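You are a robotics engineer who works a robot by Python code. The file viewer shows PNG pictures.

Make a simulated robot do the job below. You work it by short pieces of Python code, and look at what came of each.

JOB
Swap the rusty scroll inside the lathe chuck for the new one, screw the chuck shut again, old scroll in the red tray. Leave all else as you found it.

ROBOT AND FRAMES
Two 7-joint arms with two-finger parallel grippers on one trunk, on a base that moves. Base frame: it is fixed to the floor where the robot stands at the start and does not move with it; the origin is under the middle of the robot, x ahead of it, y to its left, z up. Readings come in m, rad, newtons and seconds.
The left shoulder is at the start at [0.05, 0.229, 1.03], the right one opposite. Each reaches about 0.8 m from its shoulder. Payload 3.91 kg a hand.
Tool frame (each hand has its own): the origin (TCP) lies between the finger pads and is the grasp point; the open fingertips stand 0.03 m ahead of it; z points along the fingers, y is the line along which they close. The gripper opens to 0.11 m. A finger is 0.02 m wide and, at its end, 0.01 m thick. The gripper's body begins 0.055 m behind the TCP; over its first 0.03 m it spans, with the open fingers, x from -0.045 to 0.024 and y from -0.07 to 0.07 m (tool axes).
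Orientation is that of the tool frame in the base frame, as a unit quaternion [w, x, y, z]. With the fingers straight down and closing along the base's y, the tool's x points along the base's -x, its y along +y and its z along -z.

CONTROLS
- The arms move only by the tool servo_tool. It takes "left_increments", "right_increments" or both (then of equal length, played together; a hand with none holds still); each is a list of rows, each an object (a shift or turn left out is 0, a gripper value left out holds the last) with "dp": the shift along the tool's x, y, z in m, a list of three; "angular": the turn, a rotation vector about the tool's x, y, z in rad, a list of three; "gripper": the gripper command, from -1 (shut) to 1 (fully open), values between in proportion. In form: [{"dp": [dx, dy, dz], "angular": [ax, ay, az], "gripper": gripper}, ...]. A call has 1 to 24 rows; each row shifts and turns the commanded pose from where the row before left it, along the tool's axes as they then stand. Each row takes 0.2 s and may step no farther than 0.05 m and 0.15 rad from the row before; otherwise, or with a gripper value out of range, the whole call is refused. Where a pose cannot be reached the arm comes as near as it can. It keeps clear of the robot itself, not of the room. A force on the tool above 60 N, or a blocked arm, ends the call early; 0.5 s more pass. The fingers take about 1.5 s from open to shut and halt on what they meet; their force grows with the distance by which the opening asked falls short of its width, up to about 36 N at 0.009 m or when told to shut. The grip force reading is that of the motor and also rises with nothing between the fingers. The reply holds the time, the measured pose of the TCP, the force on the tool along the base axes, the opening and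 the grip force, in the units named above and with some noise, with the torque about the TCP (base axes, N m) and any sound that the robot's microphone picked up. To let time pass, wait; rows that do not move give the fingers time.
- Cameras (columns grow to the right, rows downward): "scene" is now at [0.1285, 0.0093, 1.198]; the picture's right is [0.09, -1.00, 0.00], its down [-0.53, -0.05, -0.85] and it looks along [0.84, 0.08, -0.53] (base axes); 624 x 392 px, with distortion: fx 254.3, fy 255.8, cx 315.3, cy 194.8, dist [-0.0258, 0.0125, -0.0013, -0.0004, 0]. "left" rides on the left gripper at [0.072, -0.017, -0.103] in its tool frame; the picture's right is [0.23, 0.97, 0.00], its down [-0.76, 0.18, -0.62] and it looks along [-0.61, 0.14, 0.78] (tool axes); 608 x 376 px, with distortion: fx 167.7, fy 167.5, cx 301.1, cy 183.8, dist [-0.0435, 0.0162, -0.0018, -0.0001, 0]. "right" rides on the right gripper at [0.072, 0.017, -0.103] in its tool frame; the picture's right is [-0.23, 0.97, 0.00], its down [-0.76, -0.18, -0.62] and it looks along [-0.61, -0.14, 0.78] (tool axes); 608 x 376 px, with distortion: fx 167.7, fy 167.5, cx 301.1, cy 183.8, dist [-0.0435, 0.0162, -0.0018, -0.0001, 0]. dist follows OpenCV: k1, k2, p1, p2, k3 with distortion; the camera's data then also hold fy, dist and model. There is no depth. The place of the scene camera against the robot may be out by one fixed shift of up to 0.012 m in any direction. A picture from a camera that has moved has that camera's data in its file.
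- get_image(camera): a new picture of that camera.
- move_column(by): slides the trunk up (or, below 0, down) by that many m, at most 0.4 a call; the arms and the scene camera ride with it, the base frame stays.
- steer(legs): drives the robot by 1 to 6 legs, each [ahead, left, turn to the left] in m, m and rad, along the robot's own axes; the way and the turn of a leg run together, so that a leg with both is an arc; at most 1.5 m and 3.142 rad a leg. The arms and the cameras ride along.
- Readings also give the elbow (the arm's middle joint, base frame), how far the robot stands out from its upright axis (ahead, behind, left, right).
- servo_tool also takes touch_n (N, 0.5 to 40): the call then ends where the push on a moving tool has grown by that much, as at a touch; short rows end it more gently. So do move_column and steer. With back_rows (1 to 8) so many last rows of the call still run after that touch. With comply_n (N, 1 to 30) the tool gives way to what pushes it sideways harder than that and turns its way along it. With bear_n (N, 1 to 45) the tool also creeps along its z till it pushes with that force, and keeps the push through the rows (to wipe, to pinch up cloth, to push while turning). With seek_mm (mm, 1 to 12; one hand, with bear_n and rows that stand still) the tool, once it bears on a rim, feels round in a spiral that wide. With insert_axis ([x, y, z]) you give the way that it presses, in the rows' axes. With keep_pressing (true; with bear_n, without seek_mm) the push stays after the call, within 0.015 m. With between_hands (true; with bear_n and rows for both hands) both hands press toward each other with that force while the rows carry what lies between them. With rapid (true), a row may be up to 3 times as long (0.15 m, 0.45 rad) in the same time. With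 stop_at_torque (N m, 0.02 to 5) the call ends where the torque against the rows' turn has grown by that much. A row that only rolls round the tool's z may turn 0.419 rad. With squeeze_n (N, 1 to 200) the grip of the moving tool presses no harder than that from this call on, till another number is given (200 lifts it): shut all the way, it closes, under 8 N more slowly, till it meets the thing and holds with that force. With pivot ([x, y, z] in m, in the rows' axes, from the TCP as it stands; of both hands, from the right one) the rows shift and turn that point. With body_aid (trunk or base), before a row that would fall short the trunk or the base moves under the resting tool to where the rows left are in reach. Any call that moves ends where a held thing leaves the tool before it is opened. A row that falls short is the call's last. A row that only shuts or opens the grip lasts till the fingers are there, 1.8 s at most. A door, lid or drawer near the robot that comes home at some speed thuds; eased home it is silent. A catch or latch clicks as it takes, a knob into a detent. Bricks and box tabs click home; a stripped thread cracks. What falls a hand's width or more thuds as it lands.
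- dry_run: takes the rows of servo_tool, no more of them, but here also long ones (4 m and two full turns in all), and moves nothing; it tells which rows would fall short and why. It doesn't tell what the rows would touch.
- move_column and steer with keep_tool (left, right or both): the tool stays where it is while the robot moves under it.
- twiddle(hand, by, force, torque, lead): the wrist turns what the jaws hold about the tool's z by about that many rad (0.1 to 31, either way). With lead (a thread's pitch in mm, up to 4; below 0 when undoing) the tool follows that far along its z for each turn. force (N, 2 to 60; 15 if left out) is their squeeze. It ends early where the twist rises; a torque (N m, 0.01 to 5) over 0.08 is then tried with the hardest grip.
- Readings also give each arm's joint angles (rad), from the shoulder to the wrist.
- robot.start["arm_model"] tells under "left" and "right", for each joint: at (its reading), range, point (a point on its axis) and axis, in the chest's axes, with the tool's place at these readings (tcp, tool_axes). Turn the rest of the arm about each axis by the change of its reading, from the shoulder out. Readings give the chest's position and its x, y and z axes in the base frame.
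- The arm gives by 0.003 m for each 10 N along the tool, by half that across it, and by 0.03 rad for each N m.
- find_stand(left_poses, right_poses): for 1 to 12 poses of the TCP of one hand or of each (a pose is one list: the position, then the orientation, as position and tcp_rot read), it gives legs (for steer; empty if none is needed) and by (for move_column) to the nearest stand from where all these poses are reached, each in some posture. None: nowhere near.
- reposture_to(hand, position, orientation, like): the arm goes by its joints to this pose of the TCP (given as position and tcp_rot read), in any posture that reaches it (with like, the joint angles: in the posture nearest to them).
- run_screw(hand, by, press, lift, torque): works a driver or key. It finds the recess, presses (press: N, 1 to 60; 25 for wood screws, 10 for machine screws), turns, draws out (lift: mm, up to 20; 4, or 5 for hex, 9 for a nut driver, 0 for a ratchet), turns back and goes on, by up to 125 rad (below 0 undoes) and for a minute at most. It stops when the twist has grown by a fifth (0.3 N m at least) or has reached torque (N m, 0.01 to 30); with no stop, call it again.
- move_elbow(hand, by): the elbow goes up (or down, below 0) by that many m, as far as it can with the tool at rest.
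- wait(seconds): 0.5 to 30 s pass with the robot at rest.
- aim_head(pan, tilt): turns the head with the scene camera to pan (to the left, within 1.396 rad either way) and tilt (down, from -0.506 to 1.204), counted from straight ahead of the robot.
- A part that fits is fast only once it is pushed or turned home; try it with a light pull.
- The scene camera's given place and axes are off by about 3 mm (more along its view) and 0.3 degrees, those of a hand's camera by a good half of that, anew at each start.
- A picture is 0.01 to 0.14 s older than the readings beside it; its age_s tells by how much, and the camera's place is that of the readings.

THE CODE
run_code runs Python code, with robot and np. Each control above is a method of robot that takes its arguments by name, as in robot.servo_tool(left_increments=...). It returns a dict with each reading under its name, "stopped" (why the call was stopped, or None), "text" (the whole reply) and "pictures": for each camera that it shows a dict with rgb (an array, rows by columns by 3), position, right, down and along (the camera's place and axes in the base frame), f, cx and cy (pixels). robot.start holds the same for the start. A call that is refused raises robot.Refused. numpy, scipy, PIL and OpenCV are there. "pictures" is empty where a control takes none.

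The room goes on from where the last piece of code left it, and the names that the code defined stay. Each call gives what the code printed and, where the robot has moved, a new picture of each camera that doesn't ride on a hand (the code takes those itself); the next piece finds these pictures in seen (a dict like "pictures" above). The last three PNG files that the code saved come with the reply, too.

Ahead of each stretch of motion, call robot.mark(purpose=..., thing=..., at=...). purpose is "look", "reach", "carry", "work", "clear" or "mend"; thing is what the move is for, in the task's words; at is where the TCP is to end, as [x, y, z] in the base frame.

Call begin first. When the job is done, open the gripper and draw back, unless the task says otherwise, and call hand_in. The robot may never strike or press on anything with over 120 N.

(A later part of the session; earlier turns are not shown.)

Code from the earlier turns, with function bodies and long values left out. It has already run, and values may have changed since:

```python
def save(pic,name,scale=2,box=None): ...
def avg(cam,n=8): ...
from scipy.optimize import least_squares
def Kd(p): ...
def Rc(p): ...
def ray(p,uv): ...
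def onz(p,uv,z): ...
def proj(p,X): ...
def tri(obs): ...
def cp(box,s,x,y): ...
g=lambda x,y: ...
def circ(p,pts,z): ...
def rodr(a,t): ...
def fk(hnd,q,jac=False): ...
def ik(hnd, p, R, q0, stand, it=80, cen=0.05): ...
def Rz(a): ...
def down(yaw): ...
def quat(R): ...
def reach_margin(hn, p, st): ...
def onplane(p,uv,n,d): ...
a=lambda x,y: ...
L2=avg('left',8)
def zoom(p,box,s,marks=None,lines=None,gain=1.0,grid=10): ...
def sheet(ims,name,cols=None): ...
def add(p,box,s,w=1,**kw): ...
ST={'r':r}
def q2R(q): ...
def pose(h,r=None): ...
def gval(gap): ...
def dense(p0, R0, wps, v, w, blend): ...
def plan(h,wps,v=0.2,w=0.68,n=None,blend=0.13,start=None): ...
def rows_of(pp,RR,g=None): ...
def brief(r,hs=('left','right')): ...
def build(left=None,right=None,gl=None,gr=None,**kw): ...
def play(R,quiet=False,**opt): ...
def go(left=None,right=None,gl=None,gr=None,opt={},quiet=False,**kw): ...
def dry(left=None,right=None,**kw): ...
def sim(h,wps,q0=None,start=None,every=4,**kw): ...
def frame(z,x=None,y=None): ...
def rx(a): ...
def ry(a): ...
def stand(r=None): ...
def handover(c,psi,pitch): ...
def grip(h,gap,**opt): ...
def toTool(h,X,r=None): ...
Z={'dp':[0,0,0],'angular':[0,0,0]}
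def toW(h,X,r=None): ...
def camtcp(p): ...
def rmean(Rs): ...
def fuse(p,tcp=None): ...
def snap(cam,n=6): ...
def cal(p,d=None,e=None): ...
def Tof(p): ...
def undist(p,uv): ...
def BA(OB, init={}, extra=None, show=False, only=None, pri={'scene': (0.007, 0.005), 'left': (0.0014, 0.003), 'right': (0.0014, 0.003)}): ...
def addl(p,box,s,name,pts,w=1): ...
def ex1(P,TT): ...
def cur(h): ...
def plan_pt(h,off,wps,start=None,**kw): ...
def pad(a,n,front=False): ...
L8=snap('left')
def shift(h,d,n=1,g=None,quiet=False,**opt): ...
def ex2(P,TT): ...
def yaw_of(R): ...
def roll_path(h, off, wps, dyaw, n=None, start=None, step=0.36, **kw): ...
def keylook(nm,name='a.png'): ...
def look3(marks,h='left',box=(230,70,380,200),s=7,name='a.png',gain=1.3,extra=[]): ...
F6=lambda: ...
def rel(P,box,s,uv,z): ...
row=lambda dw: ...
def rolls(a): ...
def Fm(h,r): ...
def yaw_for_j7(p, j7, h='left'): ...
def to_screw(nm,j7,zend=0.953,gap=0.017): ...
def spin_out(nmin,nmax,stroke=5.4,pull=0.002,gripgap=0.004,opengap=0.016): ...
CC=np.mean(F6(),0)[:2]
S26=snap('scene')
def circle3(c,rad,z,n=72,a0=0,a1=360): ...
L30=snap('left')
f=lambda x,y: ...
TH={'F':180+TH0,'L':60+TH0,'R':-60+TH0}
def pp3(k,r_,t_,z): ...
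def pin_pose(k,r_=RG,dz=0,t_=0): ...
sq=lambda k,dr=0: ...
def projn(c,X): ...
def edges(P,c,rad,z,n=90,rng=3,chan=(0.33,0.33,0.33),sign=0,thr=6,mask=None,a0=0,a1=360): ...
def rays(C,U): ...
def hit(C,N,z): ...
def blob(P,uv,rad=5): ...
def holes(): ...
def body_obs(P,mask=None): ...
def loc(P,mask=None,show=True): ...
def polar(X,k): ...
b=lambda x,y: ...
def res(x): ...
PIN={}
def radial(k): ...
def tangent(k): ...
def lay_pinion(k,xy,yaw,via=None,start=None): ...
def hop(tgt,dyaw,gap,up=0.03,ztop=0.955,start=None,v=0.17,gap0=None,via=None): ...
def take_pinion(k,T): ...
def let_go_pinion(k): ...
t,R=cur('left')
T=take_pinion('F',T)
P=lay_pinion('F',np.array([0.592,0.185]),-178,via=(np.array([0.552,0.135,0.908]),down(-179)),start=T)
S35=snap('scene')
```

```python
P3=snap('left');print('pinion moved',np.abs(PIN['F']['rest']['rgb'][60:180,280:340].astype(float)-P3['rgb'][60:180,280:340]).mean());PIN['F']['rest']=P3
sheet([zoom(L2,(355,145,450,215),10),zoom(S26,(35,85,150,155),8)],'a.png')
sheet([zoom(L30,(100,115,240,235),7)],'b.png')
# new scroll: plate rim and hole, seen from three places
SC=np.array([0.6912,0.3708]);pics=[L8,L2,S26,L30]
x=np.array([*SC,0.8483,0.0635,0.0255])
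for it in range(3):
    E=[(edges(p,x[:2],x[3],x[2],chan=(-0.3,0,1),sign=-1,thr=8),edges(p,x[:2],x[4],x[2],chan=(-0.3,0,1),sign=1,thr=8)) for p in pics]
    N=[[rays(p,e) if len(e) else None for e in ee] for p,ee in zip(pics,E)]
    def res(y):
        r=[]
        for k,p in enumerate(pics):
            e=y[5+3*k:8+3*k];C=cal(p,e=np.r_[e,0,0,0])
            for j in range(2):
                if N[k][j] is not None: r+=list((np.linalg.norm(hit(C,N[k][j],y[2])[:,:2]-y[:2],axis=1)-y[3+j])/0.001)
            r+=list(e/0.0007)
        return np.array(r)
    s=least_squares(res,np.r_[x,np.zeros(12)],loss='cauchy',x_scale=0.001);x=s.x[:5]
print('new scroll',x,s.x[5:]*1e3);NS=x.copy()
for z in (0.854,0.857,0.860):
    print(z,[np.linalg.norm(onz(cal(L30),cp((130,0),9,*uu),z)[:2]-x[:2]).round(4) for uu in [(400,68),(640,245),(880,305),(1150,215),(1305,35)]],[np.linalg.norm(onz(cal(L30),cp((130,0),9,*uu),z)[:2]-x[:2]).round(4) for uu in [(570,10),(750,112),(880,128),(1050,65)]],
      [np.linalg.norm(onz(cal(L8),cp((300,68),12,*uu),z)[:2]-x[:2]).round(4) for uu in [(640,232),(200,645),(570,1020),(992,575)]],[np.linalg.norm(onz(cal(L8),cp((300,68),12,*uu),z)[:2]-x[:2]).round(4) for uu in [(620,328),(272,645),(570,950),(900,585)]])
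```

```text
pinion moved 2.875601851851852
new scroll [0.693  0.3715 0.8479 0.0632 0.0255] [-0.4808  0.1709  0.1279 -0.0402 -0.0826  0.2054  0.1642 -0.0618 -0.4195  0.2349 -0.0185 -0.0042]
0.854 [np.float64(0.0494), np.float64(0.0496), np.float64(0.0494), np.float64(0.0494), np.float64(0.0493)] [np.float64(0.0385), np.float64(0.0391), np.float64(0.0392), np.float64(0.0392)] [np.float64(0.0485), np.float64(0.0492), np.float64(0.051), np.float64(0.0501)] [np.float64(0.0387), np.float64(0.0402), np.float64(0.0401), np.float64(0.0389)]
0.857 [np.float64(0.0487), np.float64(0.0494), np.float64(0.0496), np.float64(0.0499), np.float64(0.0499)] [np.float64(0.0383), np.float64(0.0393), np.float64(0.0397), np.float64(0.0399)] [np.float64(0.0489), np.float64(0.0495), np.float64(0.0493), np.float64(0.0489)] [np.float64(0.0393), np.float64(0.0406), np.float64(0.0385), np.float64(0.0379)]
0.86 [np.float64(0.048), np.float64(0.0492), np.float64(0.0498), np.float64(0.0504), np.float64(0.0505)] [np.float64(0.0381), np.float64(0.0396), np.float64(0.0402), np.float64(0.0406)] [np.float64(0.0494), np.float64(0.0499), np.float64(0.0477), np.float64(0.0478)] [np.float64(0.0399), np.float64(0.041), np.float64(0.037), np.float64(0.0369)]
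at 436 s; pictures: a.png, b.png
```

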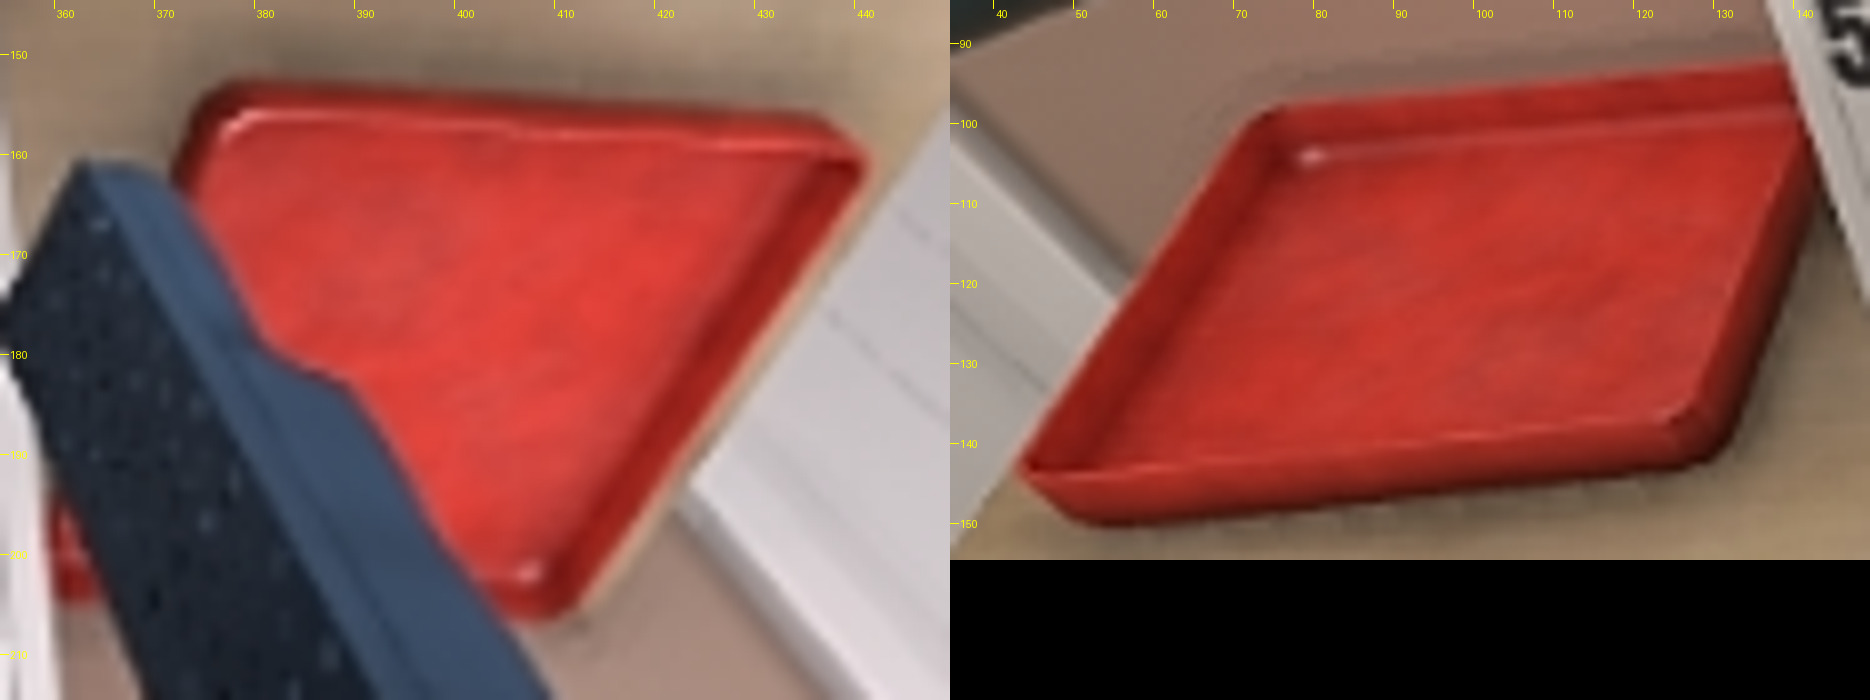

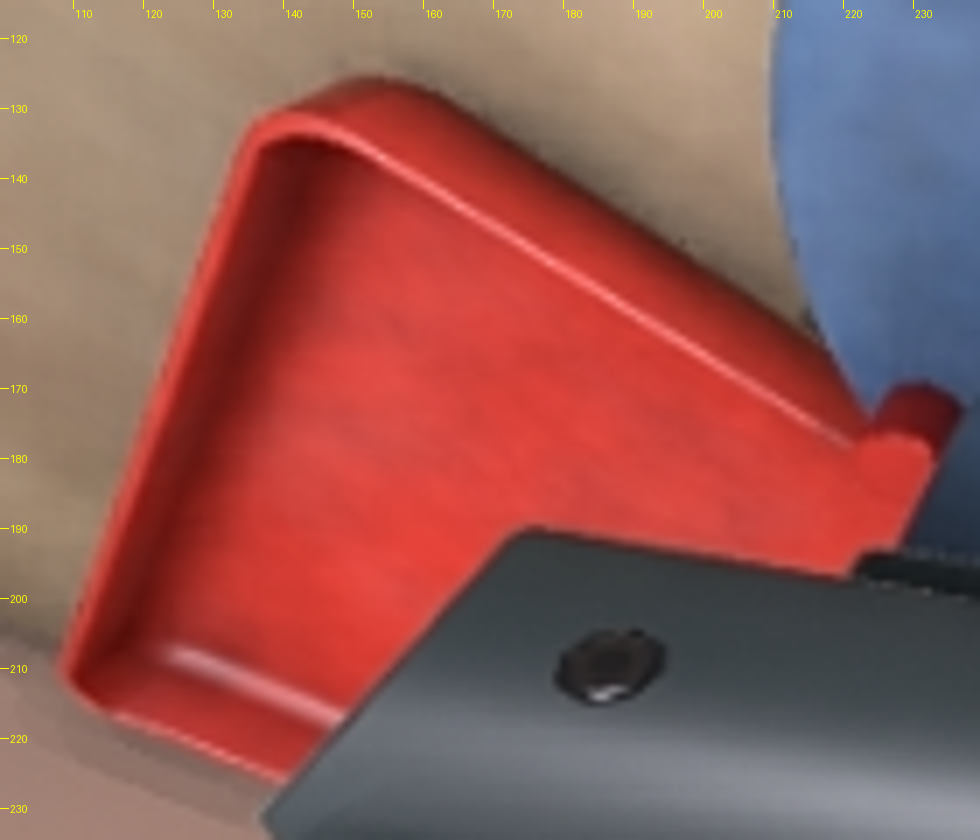

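```python
P4=snap('left');print('pinion moved',np.abs(P3['rgb'][60:180,280:340].astype(float)-P4['rgb'][60:180,280:340]).mean())
sheet([zoom(q,(270,50,360,190),5,gain=1.6) for q in (PIN['F']['laid'],P3,P4)],'a.png')
for z in (0.856,0.860,0.864):
    print(z)
    print(' L30 front',[onz(cal(L30),cp((100,115),7,*uu),z)[:2].round(3) for uu in [(380,162),(830,435)]],'right',[onz(cal(L30),cp((100,115),7,*uu),z)[:2].round(3) for uu in [(228,200),(85,620)]],'back',[onz(cal(L30),cp((100,115),7,*uu),z)[:2].round(3) for uu in [(130,720),(280,778)]])
    print(' S26 front',[onz(cal(S26),cp((35,85),8,*uu),z)[:2].round(3) for uu in [(130,475),(700,420)]],'left',[onz(cal(S26),cp((35,85),8,*uu),z)[:2].round(3) for uu in [(90,435),(280,140)]],'back',[onz(cal(S26),cp((35,85),8,*uu),z)[:2].round(3) for uu in [(360,104),(800,65)]],'right',onz(cal(S26),cp((35,85),8,800,270),z)[:2].round(3))
    print(' L2 front',[onz(cal(L2),cp((355,145),10,*uu),z)[:2].round(3) for uu in [(280,114),(800,148)]],'left',[onz(cal(L2),cp((355,145),10,*uu),z)[:2].round(3) for uu in [(850,200),(600,570)]],'back',onz(cal(L2),cp((355,145),10,530,620),z)[:2].round(3))
```

```text
pinion moved 1.8694907407407408
0.856
 L30 front [array([0.853, 0.39 ]), array([0.853, 0.462])] right [array([0.876, 0.375]), array([1.   , 0.374])] back [array([1.03 , 0.386]), array([1.03 , 0.415])]
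 S26 front [array([0.855, 0.537]), array([0.852, 0.39 ])] left [array([0.874, 0.554]), array([1.011, 0.555])] back [array([1.028, 0.537]), array([1.027, 0.403])] right [0.916 0.378]
 L2 front [array([0.85 , 0.392]), array([0.852, 0.531])] left [array([0.866, 0.553]), array([1.002, 0.552])] back [1.025 0.539]
0.86
 L30 front [array([0.85 , 0.391]), array([0.85 , 0.461])] right [array([0.872, 0.377]), array([0.992, 0.376])] back [array([1.022, 0.388]), array([1.022, 0.416])]
 S26 front [array([0.85 , 0.531]), array([0.847, 0.386])] left [array([0.868, 0.549]), array([1.004, 0.549])] back [array([1.021, 0.532]), array([1.02 , 0.399])] right [0.91  0.374]
 L2 front [array([0.848, 0.39 ]), array([0.85 , 0.527])] left [array([0.864, 0.549]), array([0.999, 0.547])] back [1.021 0.535]
0.864
 L30 front [array([0.846, 0.393]), array([0.846, 0.461])] right [array([0.867, 0.379]), array([0.985, 0.378])] back [array([1.014, 0.39 ]), array([1.014, 0.417])]
 S26 front [array([0.844, 0.526]), array([0.842, 0.383])] left [array([0.863, 0.543]), array([0.997, 0.544])] back [array([1.014, 0.527]), array([1.013, 0.395])] right [0.904 0.371]
 L2 front [array([0.846, 0.388]), array([0.848, 0.523])] left [array([0.862, 0.545]), array([0.995, 0.543])] back [1.017 0.532]
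at 436 s; pictures: a.png
```

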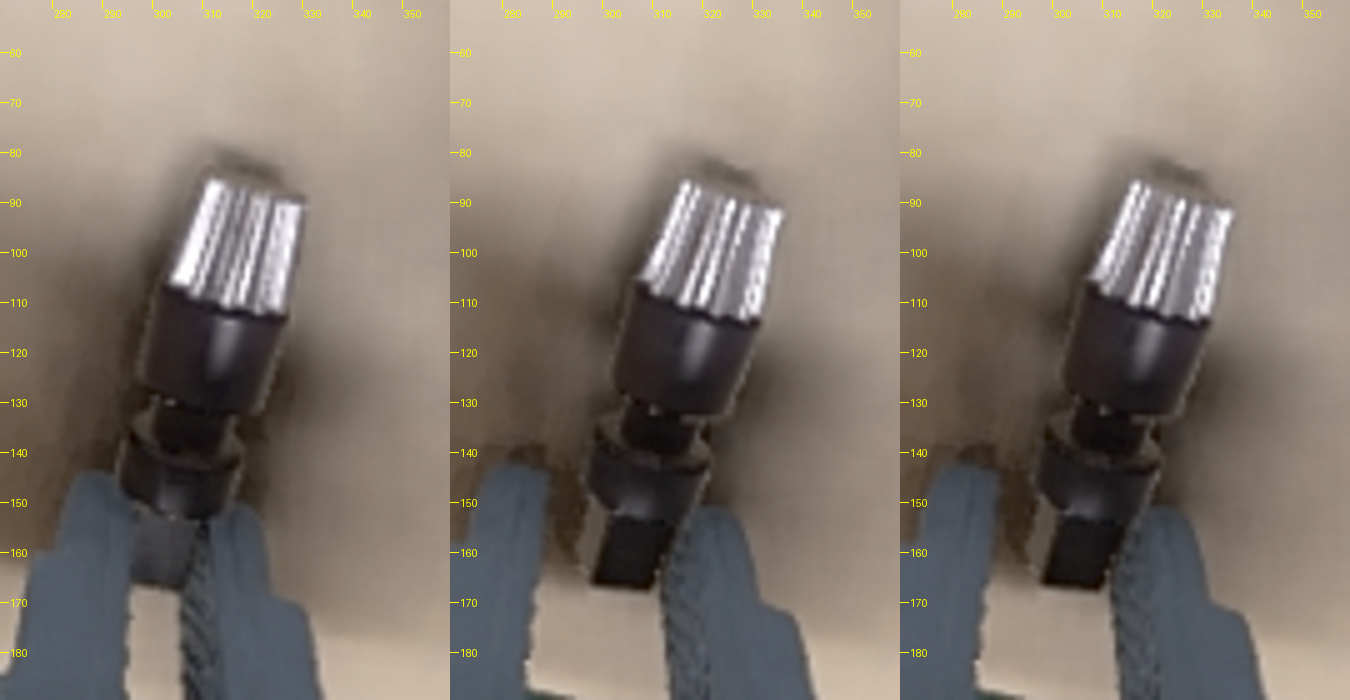

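```python
robot.mark(purpose='reach',thing='rusty scroll',at=[CC[0],CC[1],0.903])
YS=-120
# where the hand must be now, so that the base's move carries it over the chuck
b0=np.array(ST['r']['robot x, y, heading']);b1=np.array([0.235,0.12,-0.45]);dth=np.degrees(b1[2]-b0[2])
pre=b0[:2]+Rz(-dth)[:2,:2]@(CC-b1[:2]);print(b0,pre)
t,R=cur('left')
r=hop(np.r_[pre,0.965],YS-dth-yaw_of(R),0.053,start=(t,R),ztop=0.955)
r=robot.steer(legs=[[-0.0288,0.056,-0.273]]);ST['r']=r;brief(r);print(r['robot x, y, heading'],r['chest position'])
P=snap('left');T=loc(P);print(T[0],yaw_of(T[1]),T[1][:,2]);L36=P
sheet([zoom(P,(190,30,420,210),6,gain=1.5)],'a.png')
```

```text
[ 0.245   0.0583 -0.177 ] [0.6981 0.1328]
t 438.5 stopped: None
  left [0.699, 0.1321, 0.9645] [-0.001, 0.79, 0.613, -0.001] F [-0.3, -1.2, -1.6] M [0.03, -0.01, -0.02] gap 0.0526 0.2 q [1.463, 0.707, -1.311, 1.874, 1.55, -1.778, -0.487]
  ! left joints allow a turn about the tool's z of: [2.443, -3.491]
  ! stops so far: 1
t 439.9 stopped: None
  left [0.6945, 0.0671, 0.9644] [-0.003, 0.868, 0.496, 0.0] F [-0.1, 0.4, 0.5] M [-0.02, 0.03, 0.0] gap 0.0526 0.0 q [1.463, 0.707, -1.309, 1.874, 1.55, -1.778, -0.489]
  right [0.4921, -0.253, 1.0174] [0.109, 0.323, 0.891, 0.299] F [0.6, 0.2, 0.3] M [0.01, -0.02, -0.01] gap 0.0044 36.3 q [1.393, 1.323, -1.182, 2.107, -1.159, 1.223, -2.147]
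  ! stops so far: 1
[0.2339, 0.1215, -0.458] [0.2365, 0.1193, 1.1148]
loc e [ 0.06  0.65 -0.18 -1.1   0.18  1.09] holes [0, 1, 2, 3, 4] 77 72 med 0.44
[0.694  0.0672 0.9636] -120.42141402696579 [-0.0029  0.0019 -1.    ]
at 440 s; pictures: scene, a.png
```

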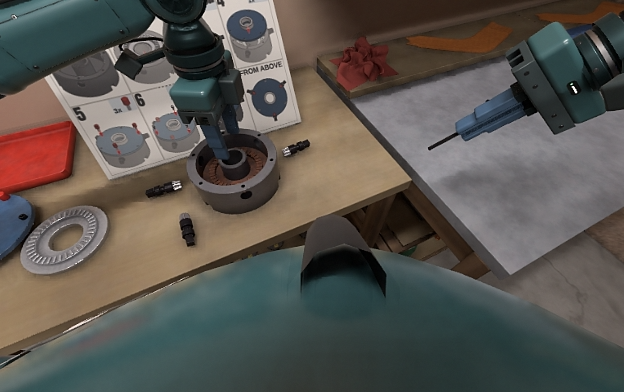

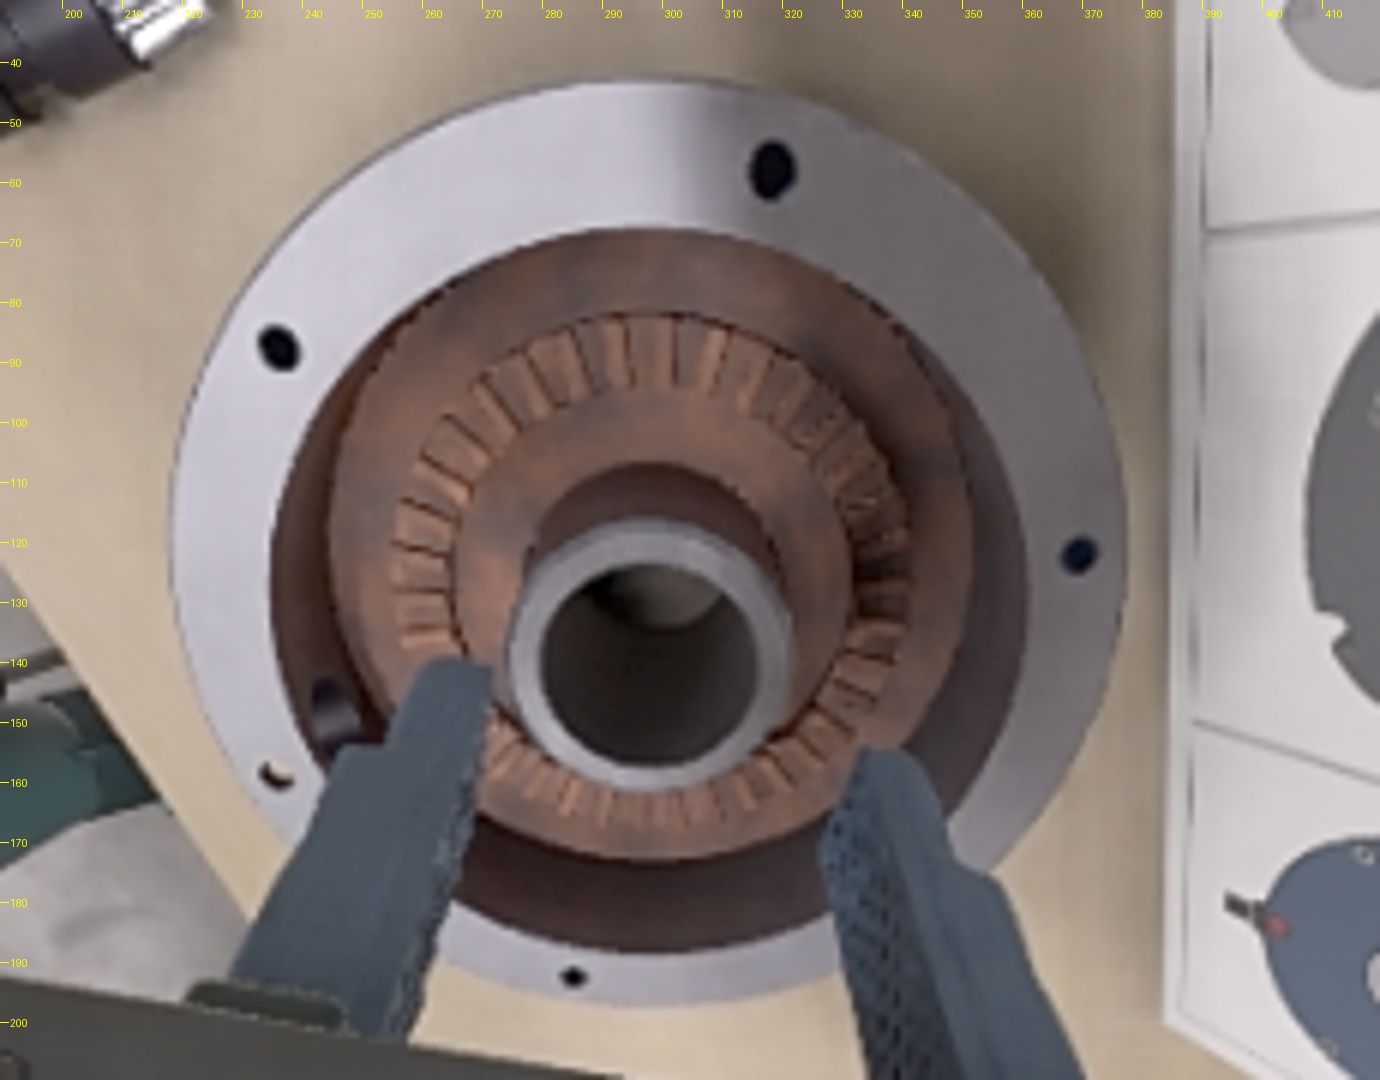

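```python
b=lambda x,y:cp((190,30),6,x,y)
for z in (0.869,0.872,0.875):
    print(z,circ(cal(L36),[b(*uu) for uu in [(330,520),(365,390),(362,700),(500,822),(660,859),(830,805),(972,560),(945,410)]],z),circ(cal(L36),[b(*uu) for uu in [(540,520),(650,462),(740,485),(575,485),(775,540)]],z))
for z in (0.877,0.880):
    print(z,circ(cal(L36),[b(*uu) for uu in [(447,570),(470,500),(560,410),(660,388),(760,418),(830,490),(853,580),(830,700),(520,740)]],z),circ(cal(L36),[b(*uu) for uu in [(392,560),(420,470),(530,345),(660,315),(790,355),(870,440),(905,600),(790,785),(650,825)]],z))
pp,RR=plan('left',[(np.r_[CC,0.941],down(YS))],start=T,v=0.06,blend=0.06)
r=play({'left_increments':rows_of(pp,RR,g=0.053)})
P=snap('left');T=loc(P);print(T[0],T[0][:2]-CC,yaw_of(T[1]),T[1][:,2]);L37=P
sheet([zoom(P,(190,30,420,210),6,gain=1.5)],'a.png')
```

```text
0.869 (array([0.6904, 0.0692, 0.0637]), np.float64(0.0017940860957794125)) (array([0.6915, 0.0686, 0.0266]), np.float64(0.0007567590009985199))
0.872 (array([0.6908, 0.0702, 0.0627]), np.float64(0.0017668639862633562)) (array([0.6919, 0.0697, 0.0262]), np.float64(0.0007452765102815943))
0.875 (array([0.6912, 0.0713, 0.0617]), np.float64(0.0017396418765315072)) (array([0.6923, 0.0707, 0.0258]), np.float64(0.0007337940195412153))
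0.877 (array([0.6914, 0.0689, 0.0396]), np.float64(0.0009450868754871805)) (array([0.6915, 0.0701, 0.0493]), np.float64(0.0009272229648462568))
0.88 (array([0.6918, 0.07  , 0.039 ]), np.float64(0.000930142145629205)) (array([0.6919, 0.0711, 0.0485]), np.float64(0.0009125607191124568))
t 441.1 stopped: None
  left [0.6919, 0.0689, 0.9406] [0.0, 0.866, 0.5, 0.001] F [0.0, 0.6, -0.1] M [0.03, 0.01, 0.02] gap 0.0526 0.0 q [1.415, 0.723, -1.332, 1.899, 1.503, -1.737, -0.482]
  ! left joints allow a turn about the tool's z of: [2.443, -3.491]
  ! stops so far: 1
loc e [ 0.26  0.35 -0.72 -0.1  -0.33  0.44] holes [0, 1, 2, 3, 4] 75 59 med 0.42
[0.6917 0.0702 0.9398] [0.0003 0.0006] -120.08900885855934 [ 0.0019 -0.0013 -1.    ]
at 441 s; pictures: scene, a.png
```

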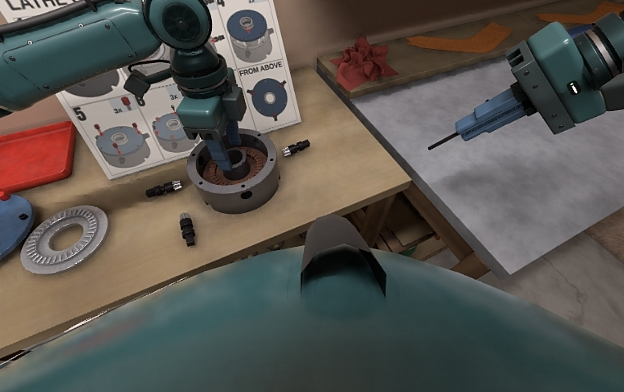

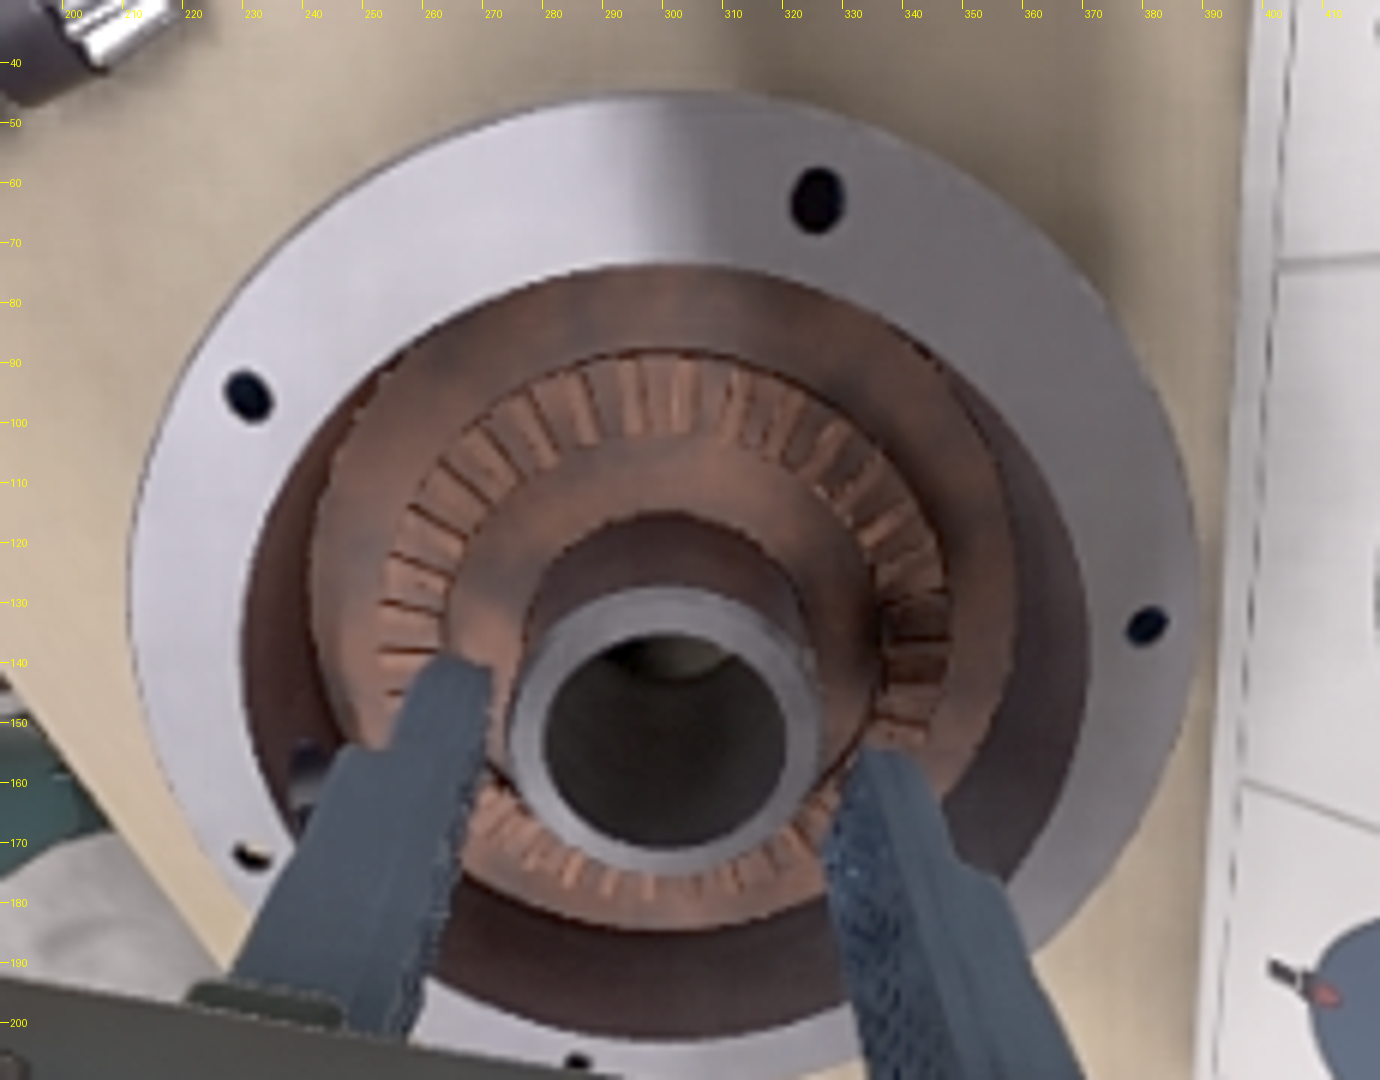

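```python
R=pose('left')[1]
rows=[row([-0.0003,-0.0005,-0.005])]+[row([0,0,-0.005])]*5+[row([0,0,-0.002])]*7
r=play({'left_increments':rows},touch_n=3)
P=snap('left');T=loc(P);print(T[0],T[0][:2]-CC,yaw_of(T[1]),T[1][:,2]);L38=P
sheet([zoom(P,(190,30,420,210),6,gain=1.7)],'a.png')
```

```text
t 444.3 stopped: stopped in row 13 (left hand): the force on the tool changed by as much as was asked; the commanded pose now lies on the row's line, as far along as the tool got
  left [0.6908, 0.069, 0.9015] [0.0, 0.866, 0.5, 0.001] F [0.5, -0.2, -0.2] M [0.0, 0.02, 0.01] gap 0.0526 0.1 q [1.346, 0.724, -1.368, 1.895, 1.426, -1.674, -0.492]
  ! left joints allow a turn about the tool's z of: [2.443, -3.491]
  ! stops so far: 1
  ! stopped in row 13 (left hand): the force on the tool changed by as much as was asked; the commanded pose now lies on the row's line, as far along as the tool got
loc e [ 0.64  0.71 -0.44 -0.79  0.4   0.18] holes [0, 1, 2] 57 50 med 0.39
[0.6911 0.0697 0.9011] [-0.0003  0.0001] -120.12125641196859 [ 0.001  -0.0016 -1.    ]
at 444 s; pictures: scene, a.png
```

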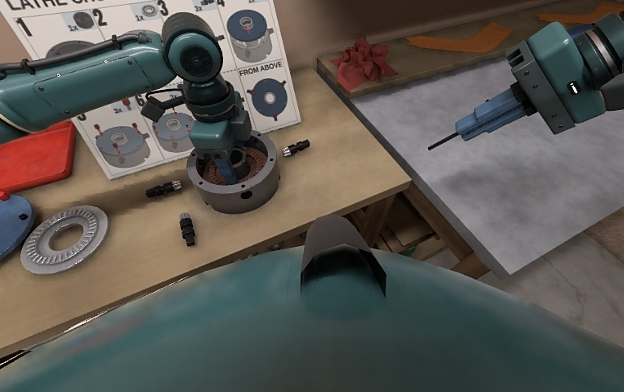

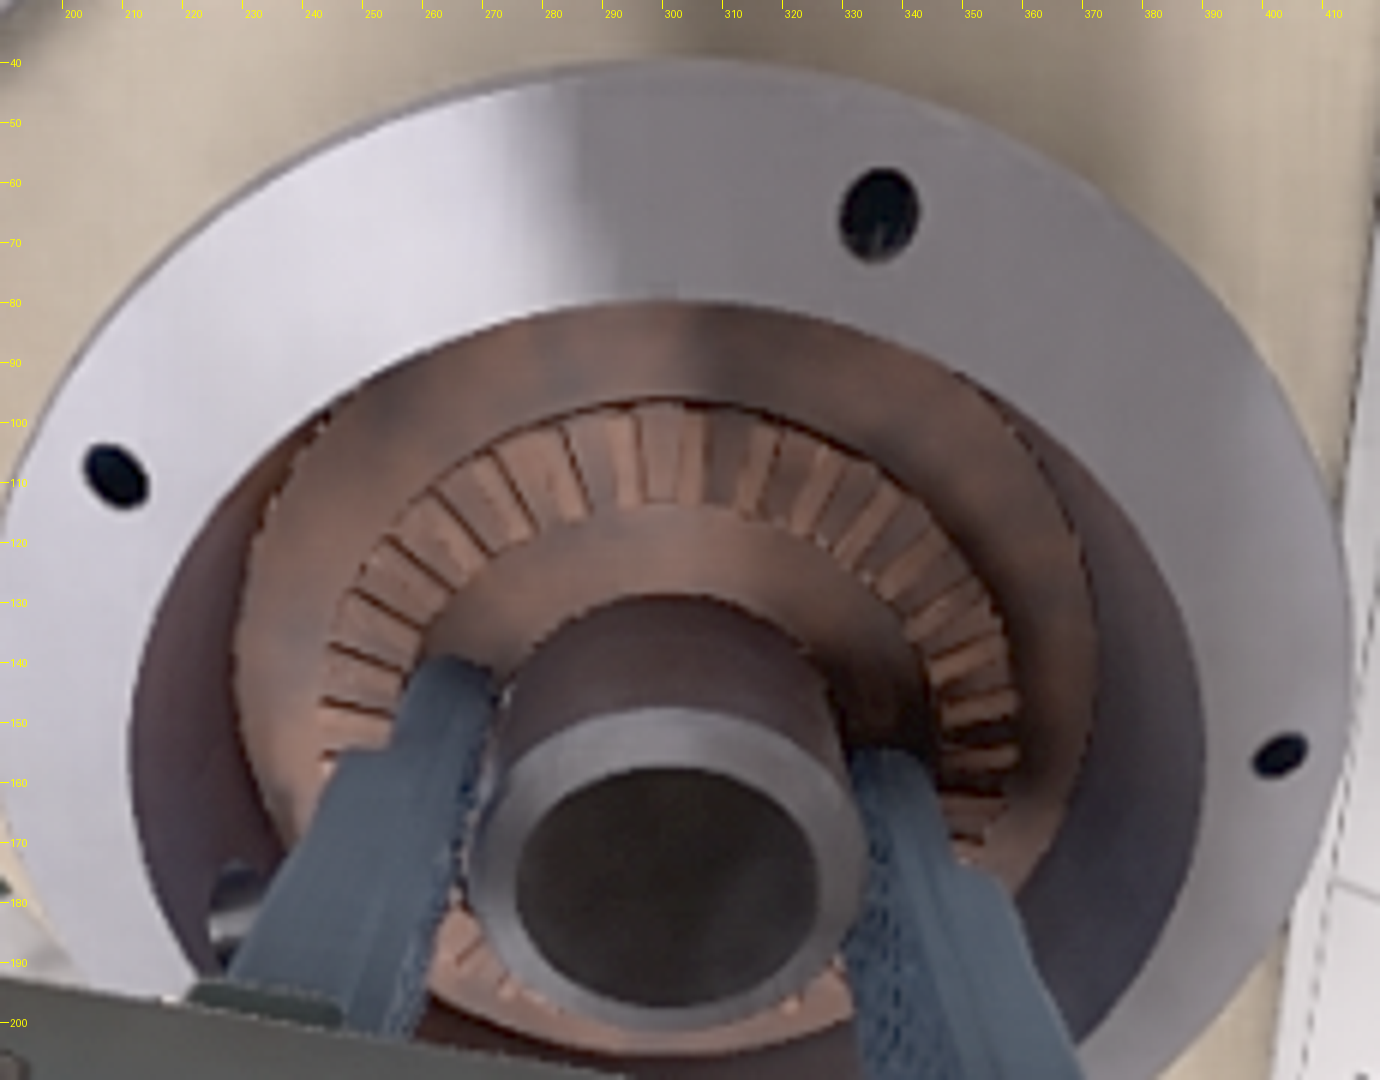

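```python
r=grip('left',0.070)
robot.mark(purpose='work',thing='rusty scroll (lift out)',at=[CC[0],CC[1],0.96])
r=play({'left_increments':[{'dp':[0,0,-0.003]}]*3+[Z,Z]},touch_n=20);print(Fm('left',r))
P=snap('left');T=loc(P);print(T[0],T[0][:2]-CC,yaw_of(T[1]),T[1][:,2]);L39=P
sheet([zoom(L38,(210,70,400,210),5,gain=1.7),zoom(P,(210,70,400,210),5,gain=1.7)],'a.png')
```

```text
t 449.4 stopped: None
  left [0.6906, 0.069, 0.9016] [0.0, 0.866, 0.5, 0.0] F [-3.6, 1.3, 0.0] M [-0.03, 0.02, 0.04] gap 0.0586 0.0 q [1.346, 0.724, -1.368, 1.895, 1.426, -1.674, -0.492]
  ! left joints allow a turn about the tool's z of: [2.443, -3.491]
  ! stops so far: 1
t 450.7 stopped: None
  left [0.6915, 0.0686, 0.9056] [0.0, 0.866, 0.5, -0.001] F [-0.9, -0.2, -9.0] M [-0.01, 0.08, 0.0] gap 0.0586 0.0 q [1.353, 0.724, -1.36, 1.895, 1.436, -1.684, -0.492]
  ! left joints allow a turn about the tool's z of: [2.443, -3.491]
  ! stops so far: 1
[-0.62  0.45 -9.01]
loc e [ 0.29  0.35 -0.   -0.41  0.12 -0.33] holes [0, 1, 2] 56 50 med 0.39
[0.6916 0.0696 0.9061] [ 0.0002 -0.    ] -120.12932078663938 [-0.0025 -0.0004 -1.    ]
at 452 s; pictures: scene, a.png
```

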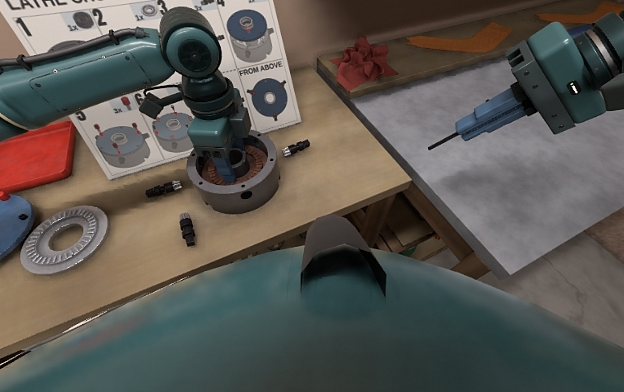

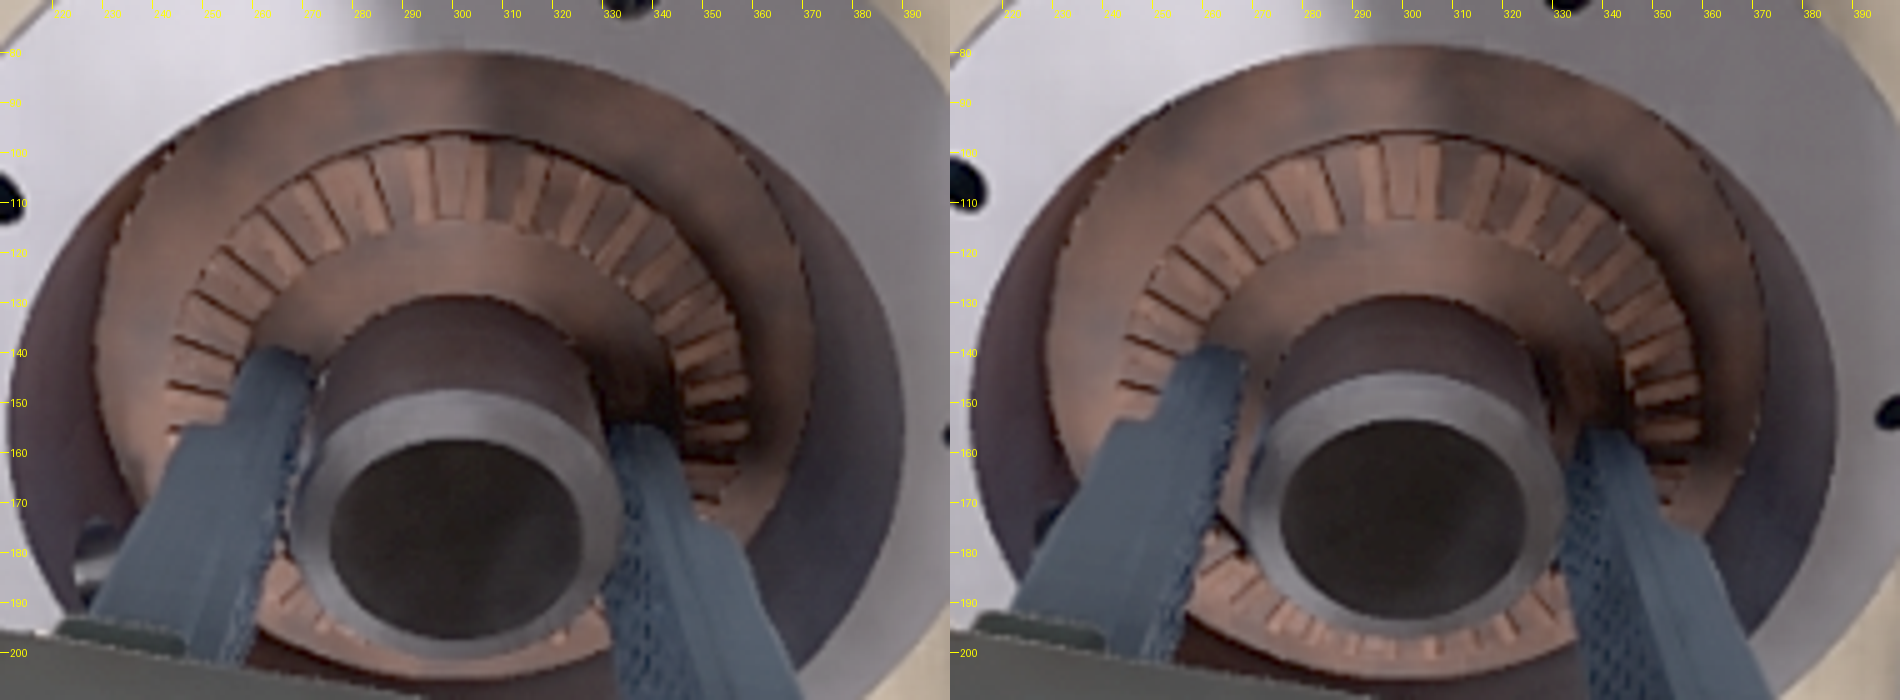

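```python
pp,RR=plan('left',[(np.r_[CC,0.962],down(YS))],start=T,v=0.035,blend=0.1)
r=play({'left_increments':rows_of(pp,RR)+[Z]});print(Fm('left',r))
P=snap('left');L40=P;print(Tof(P)[0])
S40=snap('scene')
sheet([zoom(L39,(210,70,400,210),5,gain=1.7),zoom(P,(210,70,400,210),5,gain=1.7)],'a.png')
sheet([zoom(S40,(170,110,300,220),8,gain=1.4)],'b.png')
```

```text
t 455.8 stopped: None
  left [0.6925, 0.0672, 0.9638] [0.0, 0.866, 0.5, 0.001] F [-0.5, -0.2, -9.3] M [0.03, -0.01, -0.02] gap 0.0586 0.0 q [1.445, 0.709, -1.29, 1.888, 1.539, -1.789, -0.476]
  ! left joints allow a turn about the tool's z of: [2.443, -3.491]
  ! stops so far: 1
[-0.5 -0.2 -9.3]
[0.6925 0.0682 0.9638]
at 458 s; pictures: scene, a.png, b.png
```

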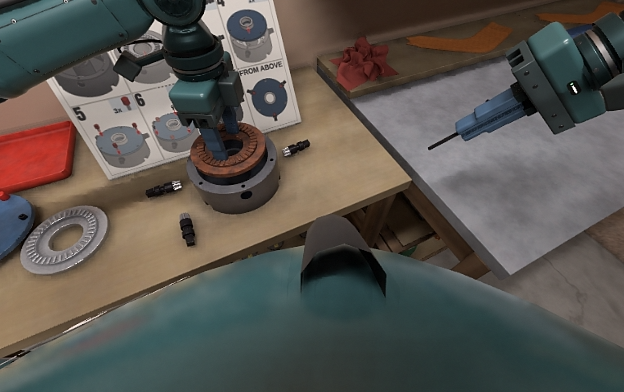

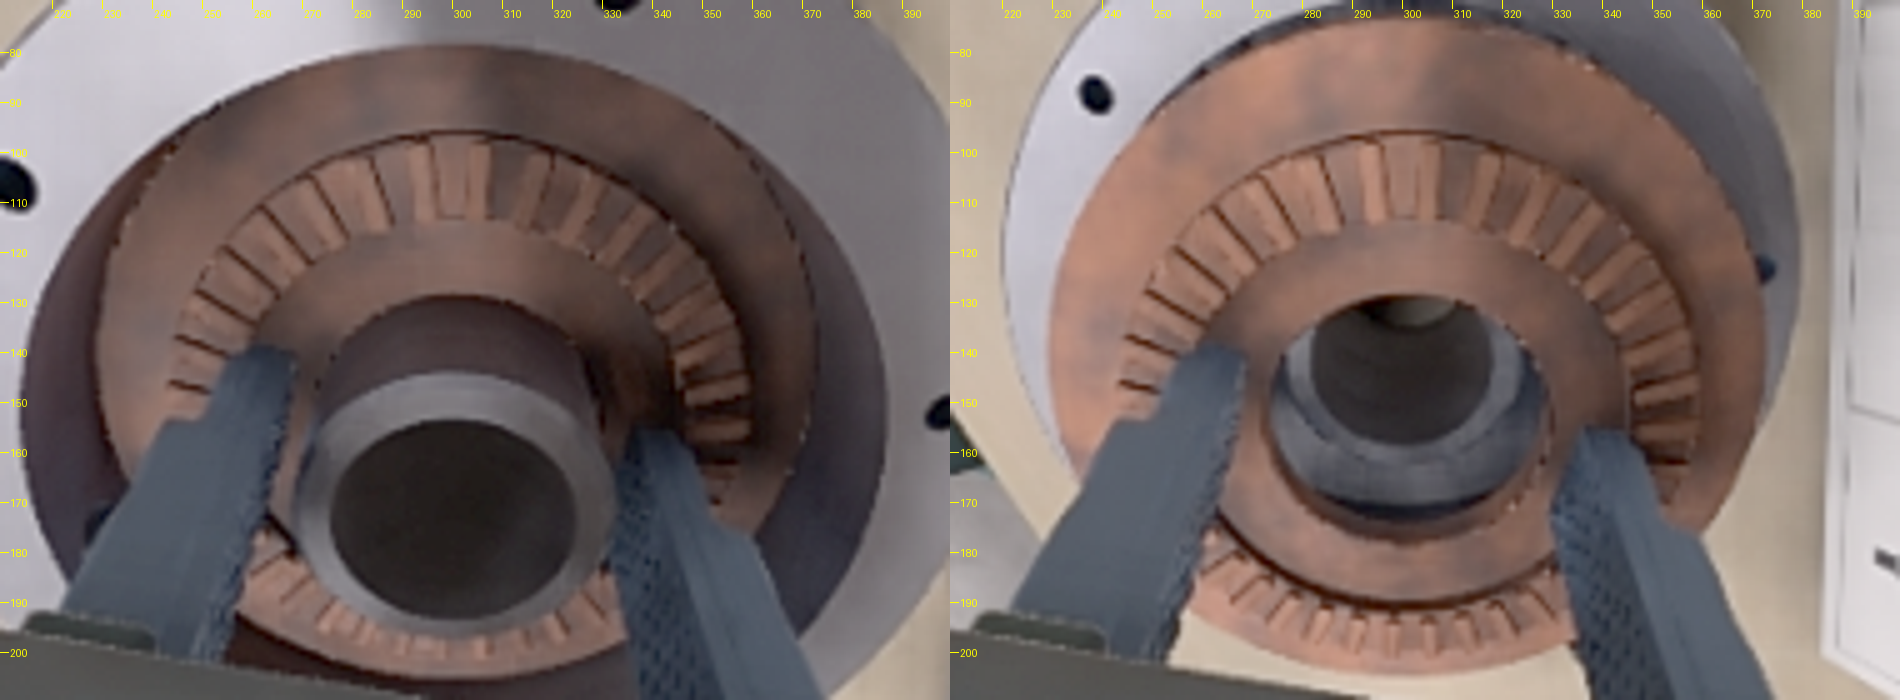

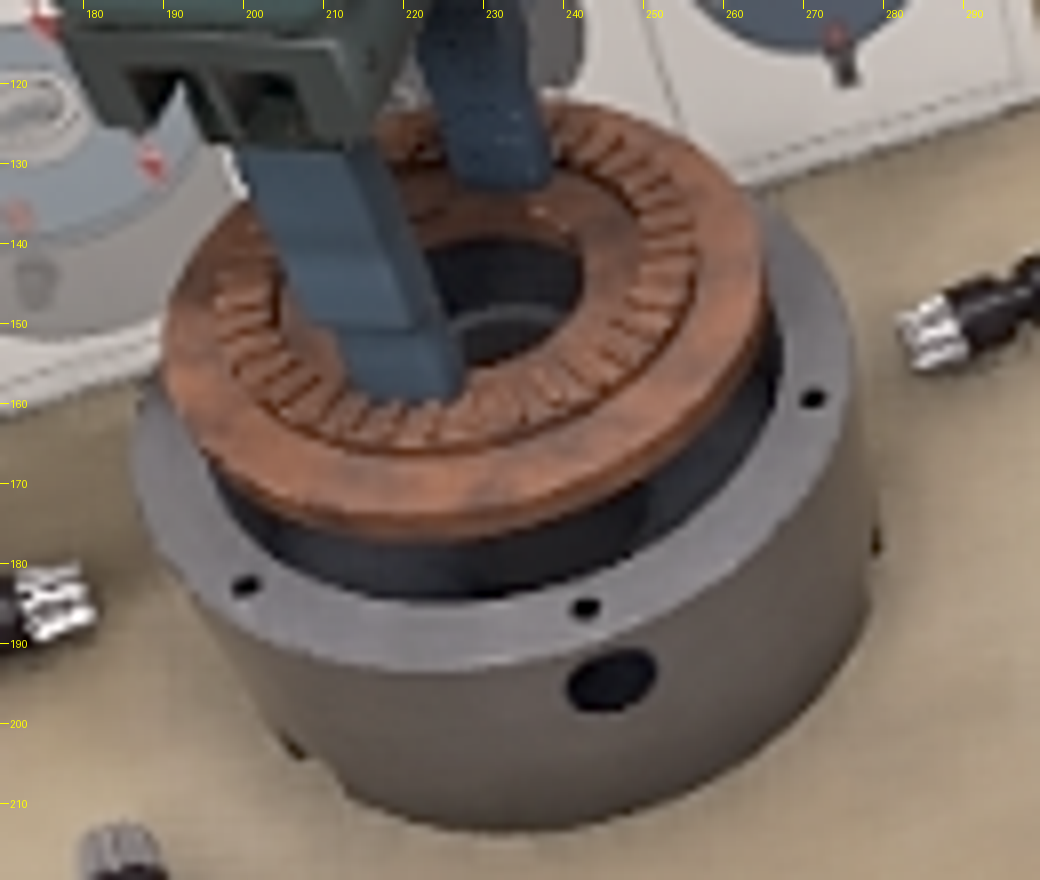

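```python
TRAY=np.array([0.934,0.462])
W=[(np.array([0.715,0.30,0.96]),down(-116)),(np.array([0.81,0.43,0.955]),down(-110)),(np.r_[TRAY,0.935],down(-105)),(np.r_[TRAY,0.906],down(-105))]
dry(left=W,v=0.14,blend=0.2);q=sim('left',W,v=0.14,blend=0.2,every=0)
robot.mark(purpose='carry',thing='rusty scroll (to the red tray)',at=[TRAY[0],TRAY[1],0.881])
r=go(left=W,v=0.14,blend=0.2,start=Tof(L40));print(Fm('left',r))
P=snap('left');L41=P;print(Tof(P)[0]);S41=snap('scene')
rim=[[x,y,0.858] for x,y in [(0.851,0.39),(0.851,0.46),(0.851,0.535),(0.87,0.551),(0.94,0.551),(1.005,0.551),(1.024,0.535),(1.024,0.46),(1.024,0.39),(1.0,0.376),(0.94,0.376),(0.87,0.376)]]
sheet([zoom(P,(150,0,460,230),5,gain=1.3,marks=proj(cal(P),rim))],'a.png')
```

```text
24 rows: every row is in reach
24 [0.934 0.462 0.906] [ 1.45  1.15 -1.43  0.84  1.52 -1.56 -1.69] 0.0 0.0 [0.63 0.49 1.1 ]
t 465.1 stopped: None
  left [0.9302, 0.4643, 0.9046] [-0.001, 0.791, 0.612, 0.0] F [-0.2, -0.7, -9.4] M [0.05, -0.04, 0.06] gap 0.0586 0.0 q [1.309, 1.143, -1.178, 0.853, 1.388, -1.614, -1.684]
  ! left joints allow a turn about the tool's z of: [1.222, -4.712]
  ! stops so far: 1
[-0.2 -0.7 -9.4]
[0.9306 0.4643 0.9048]
at 467 s; pictures: scene, a.png
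```

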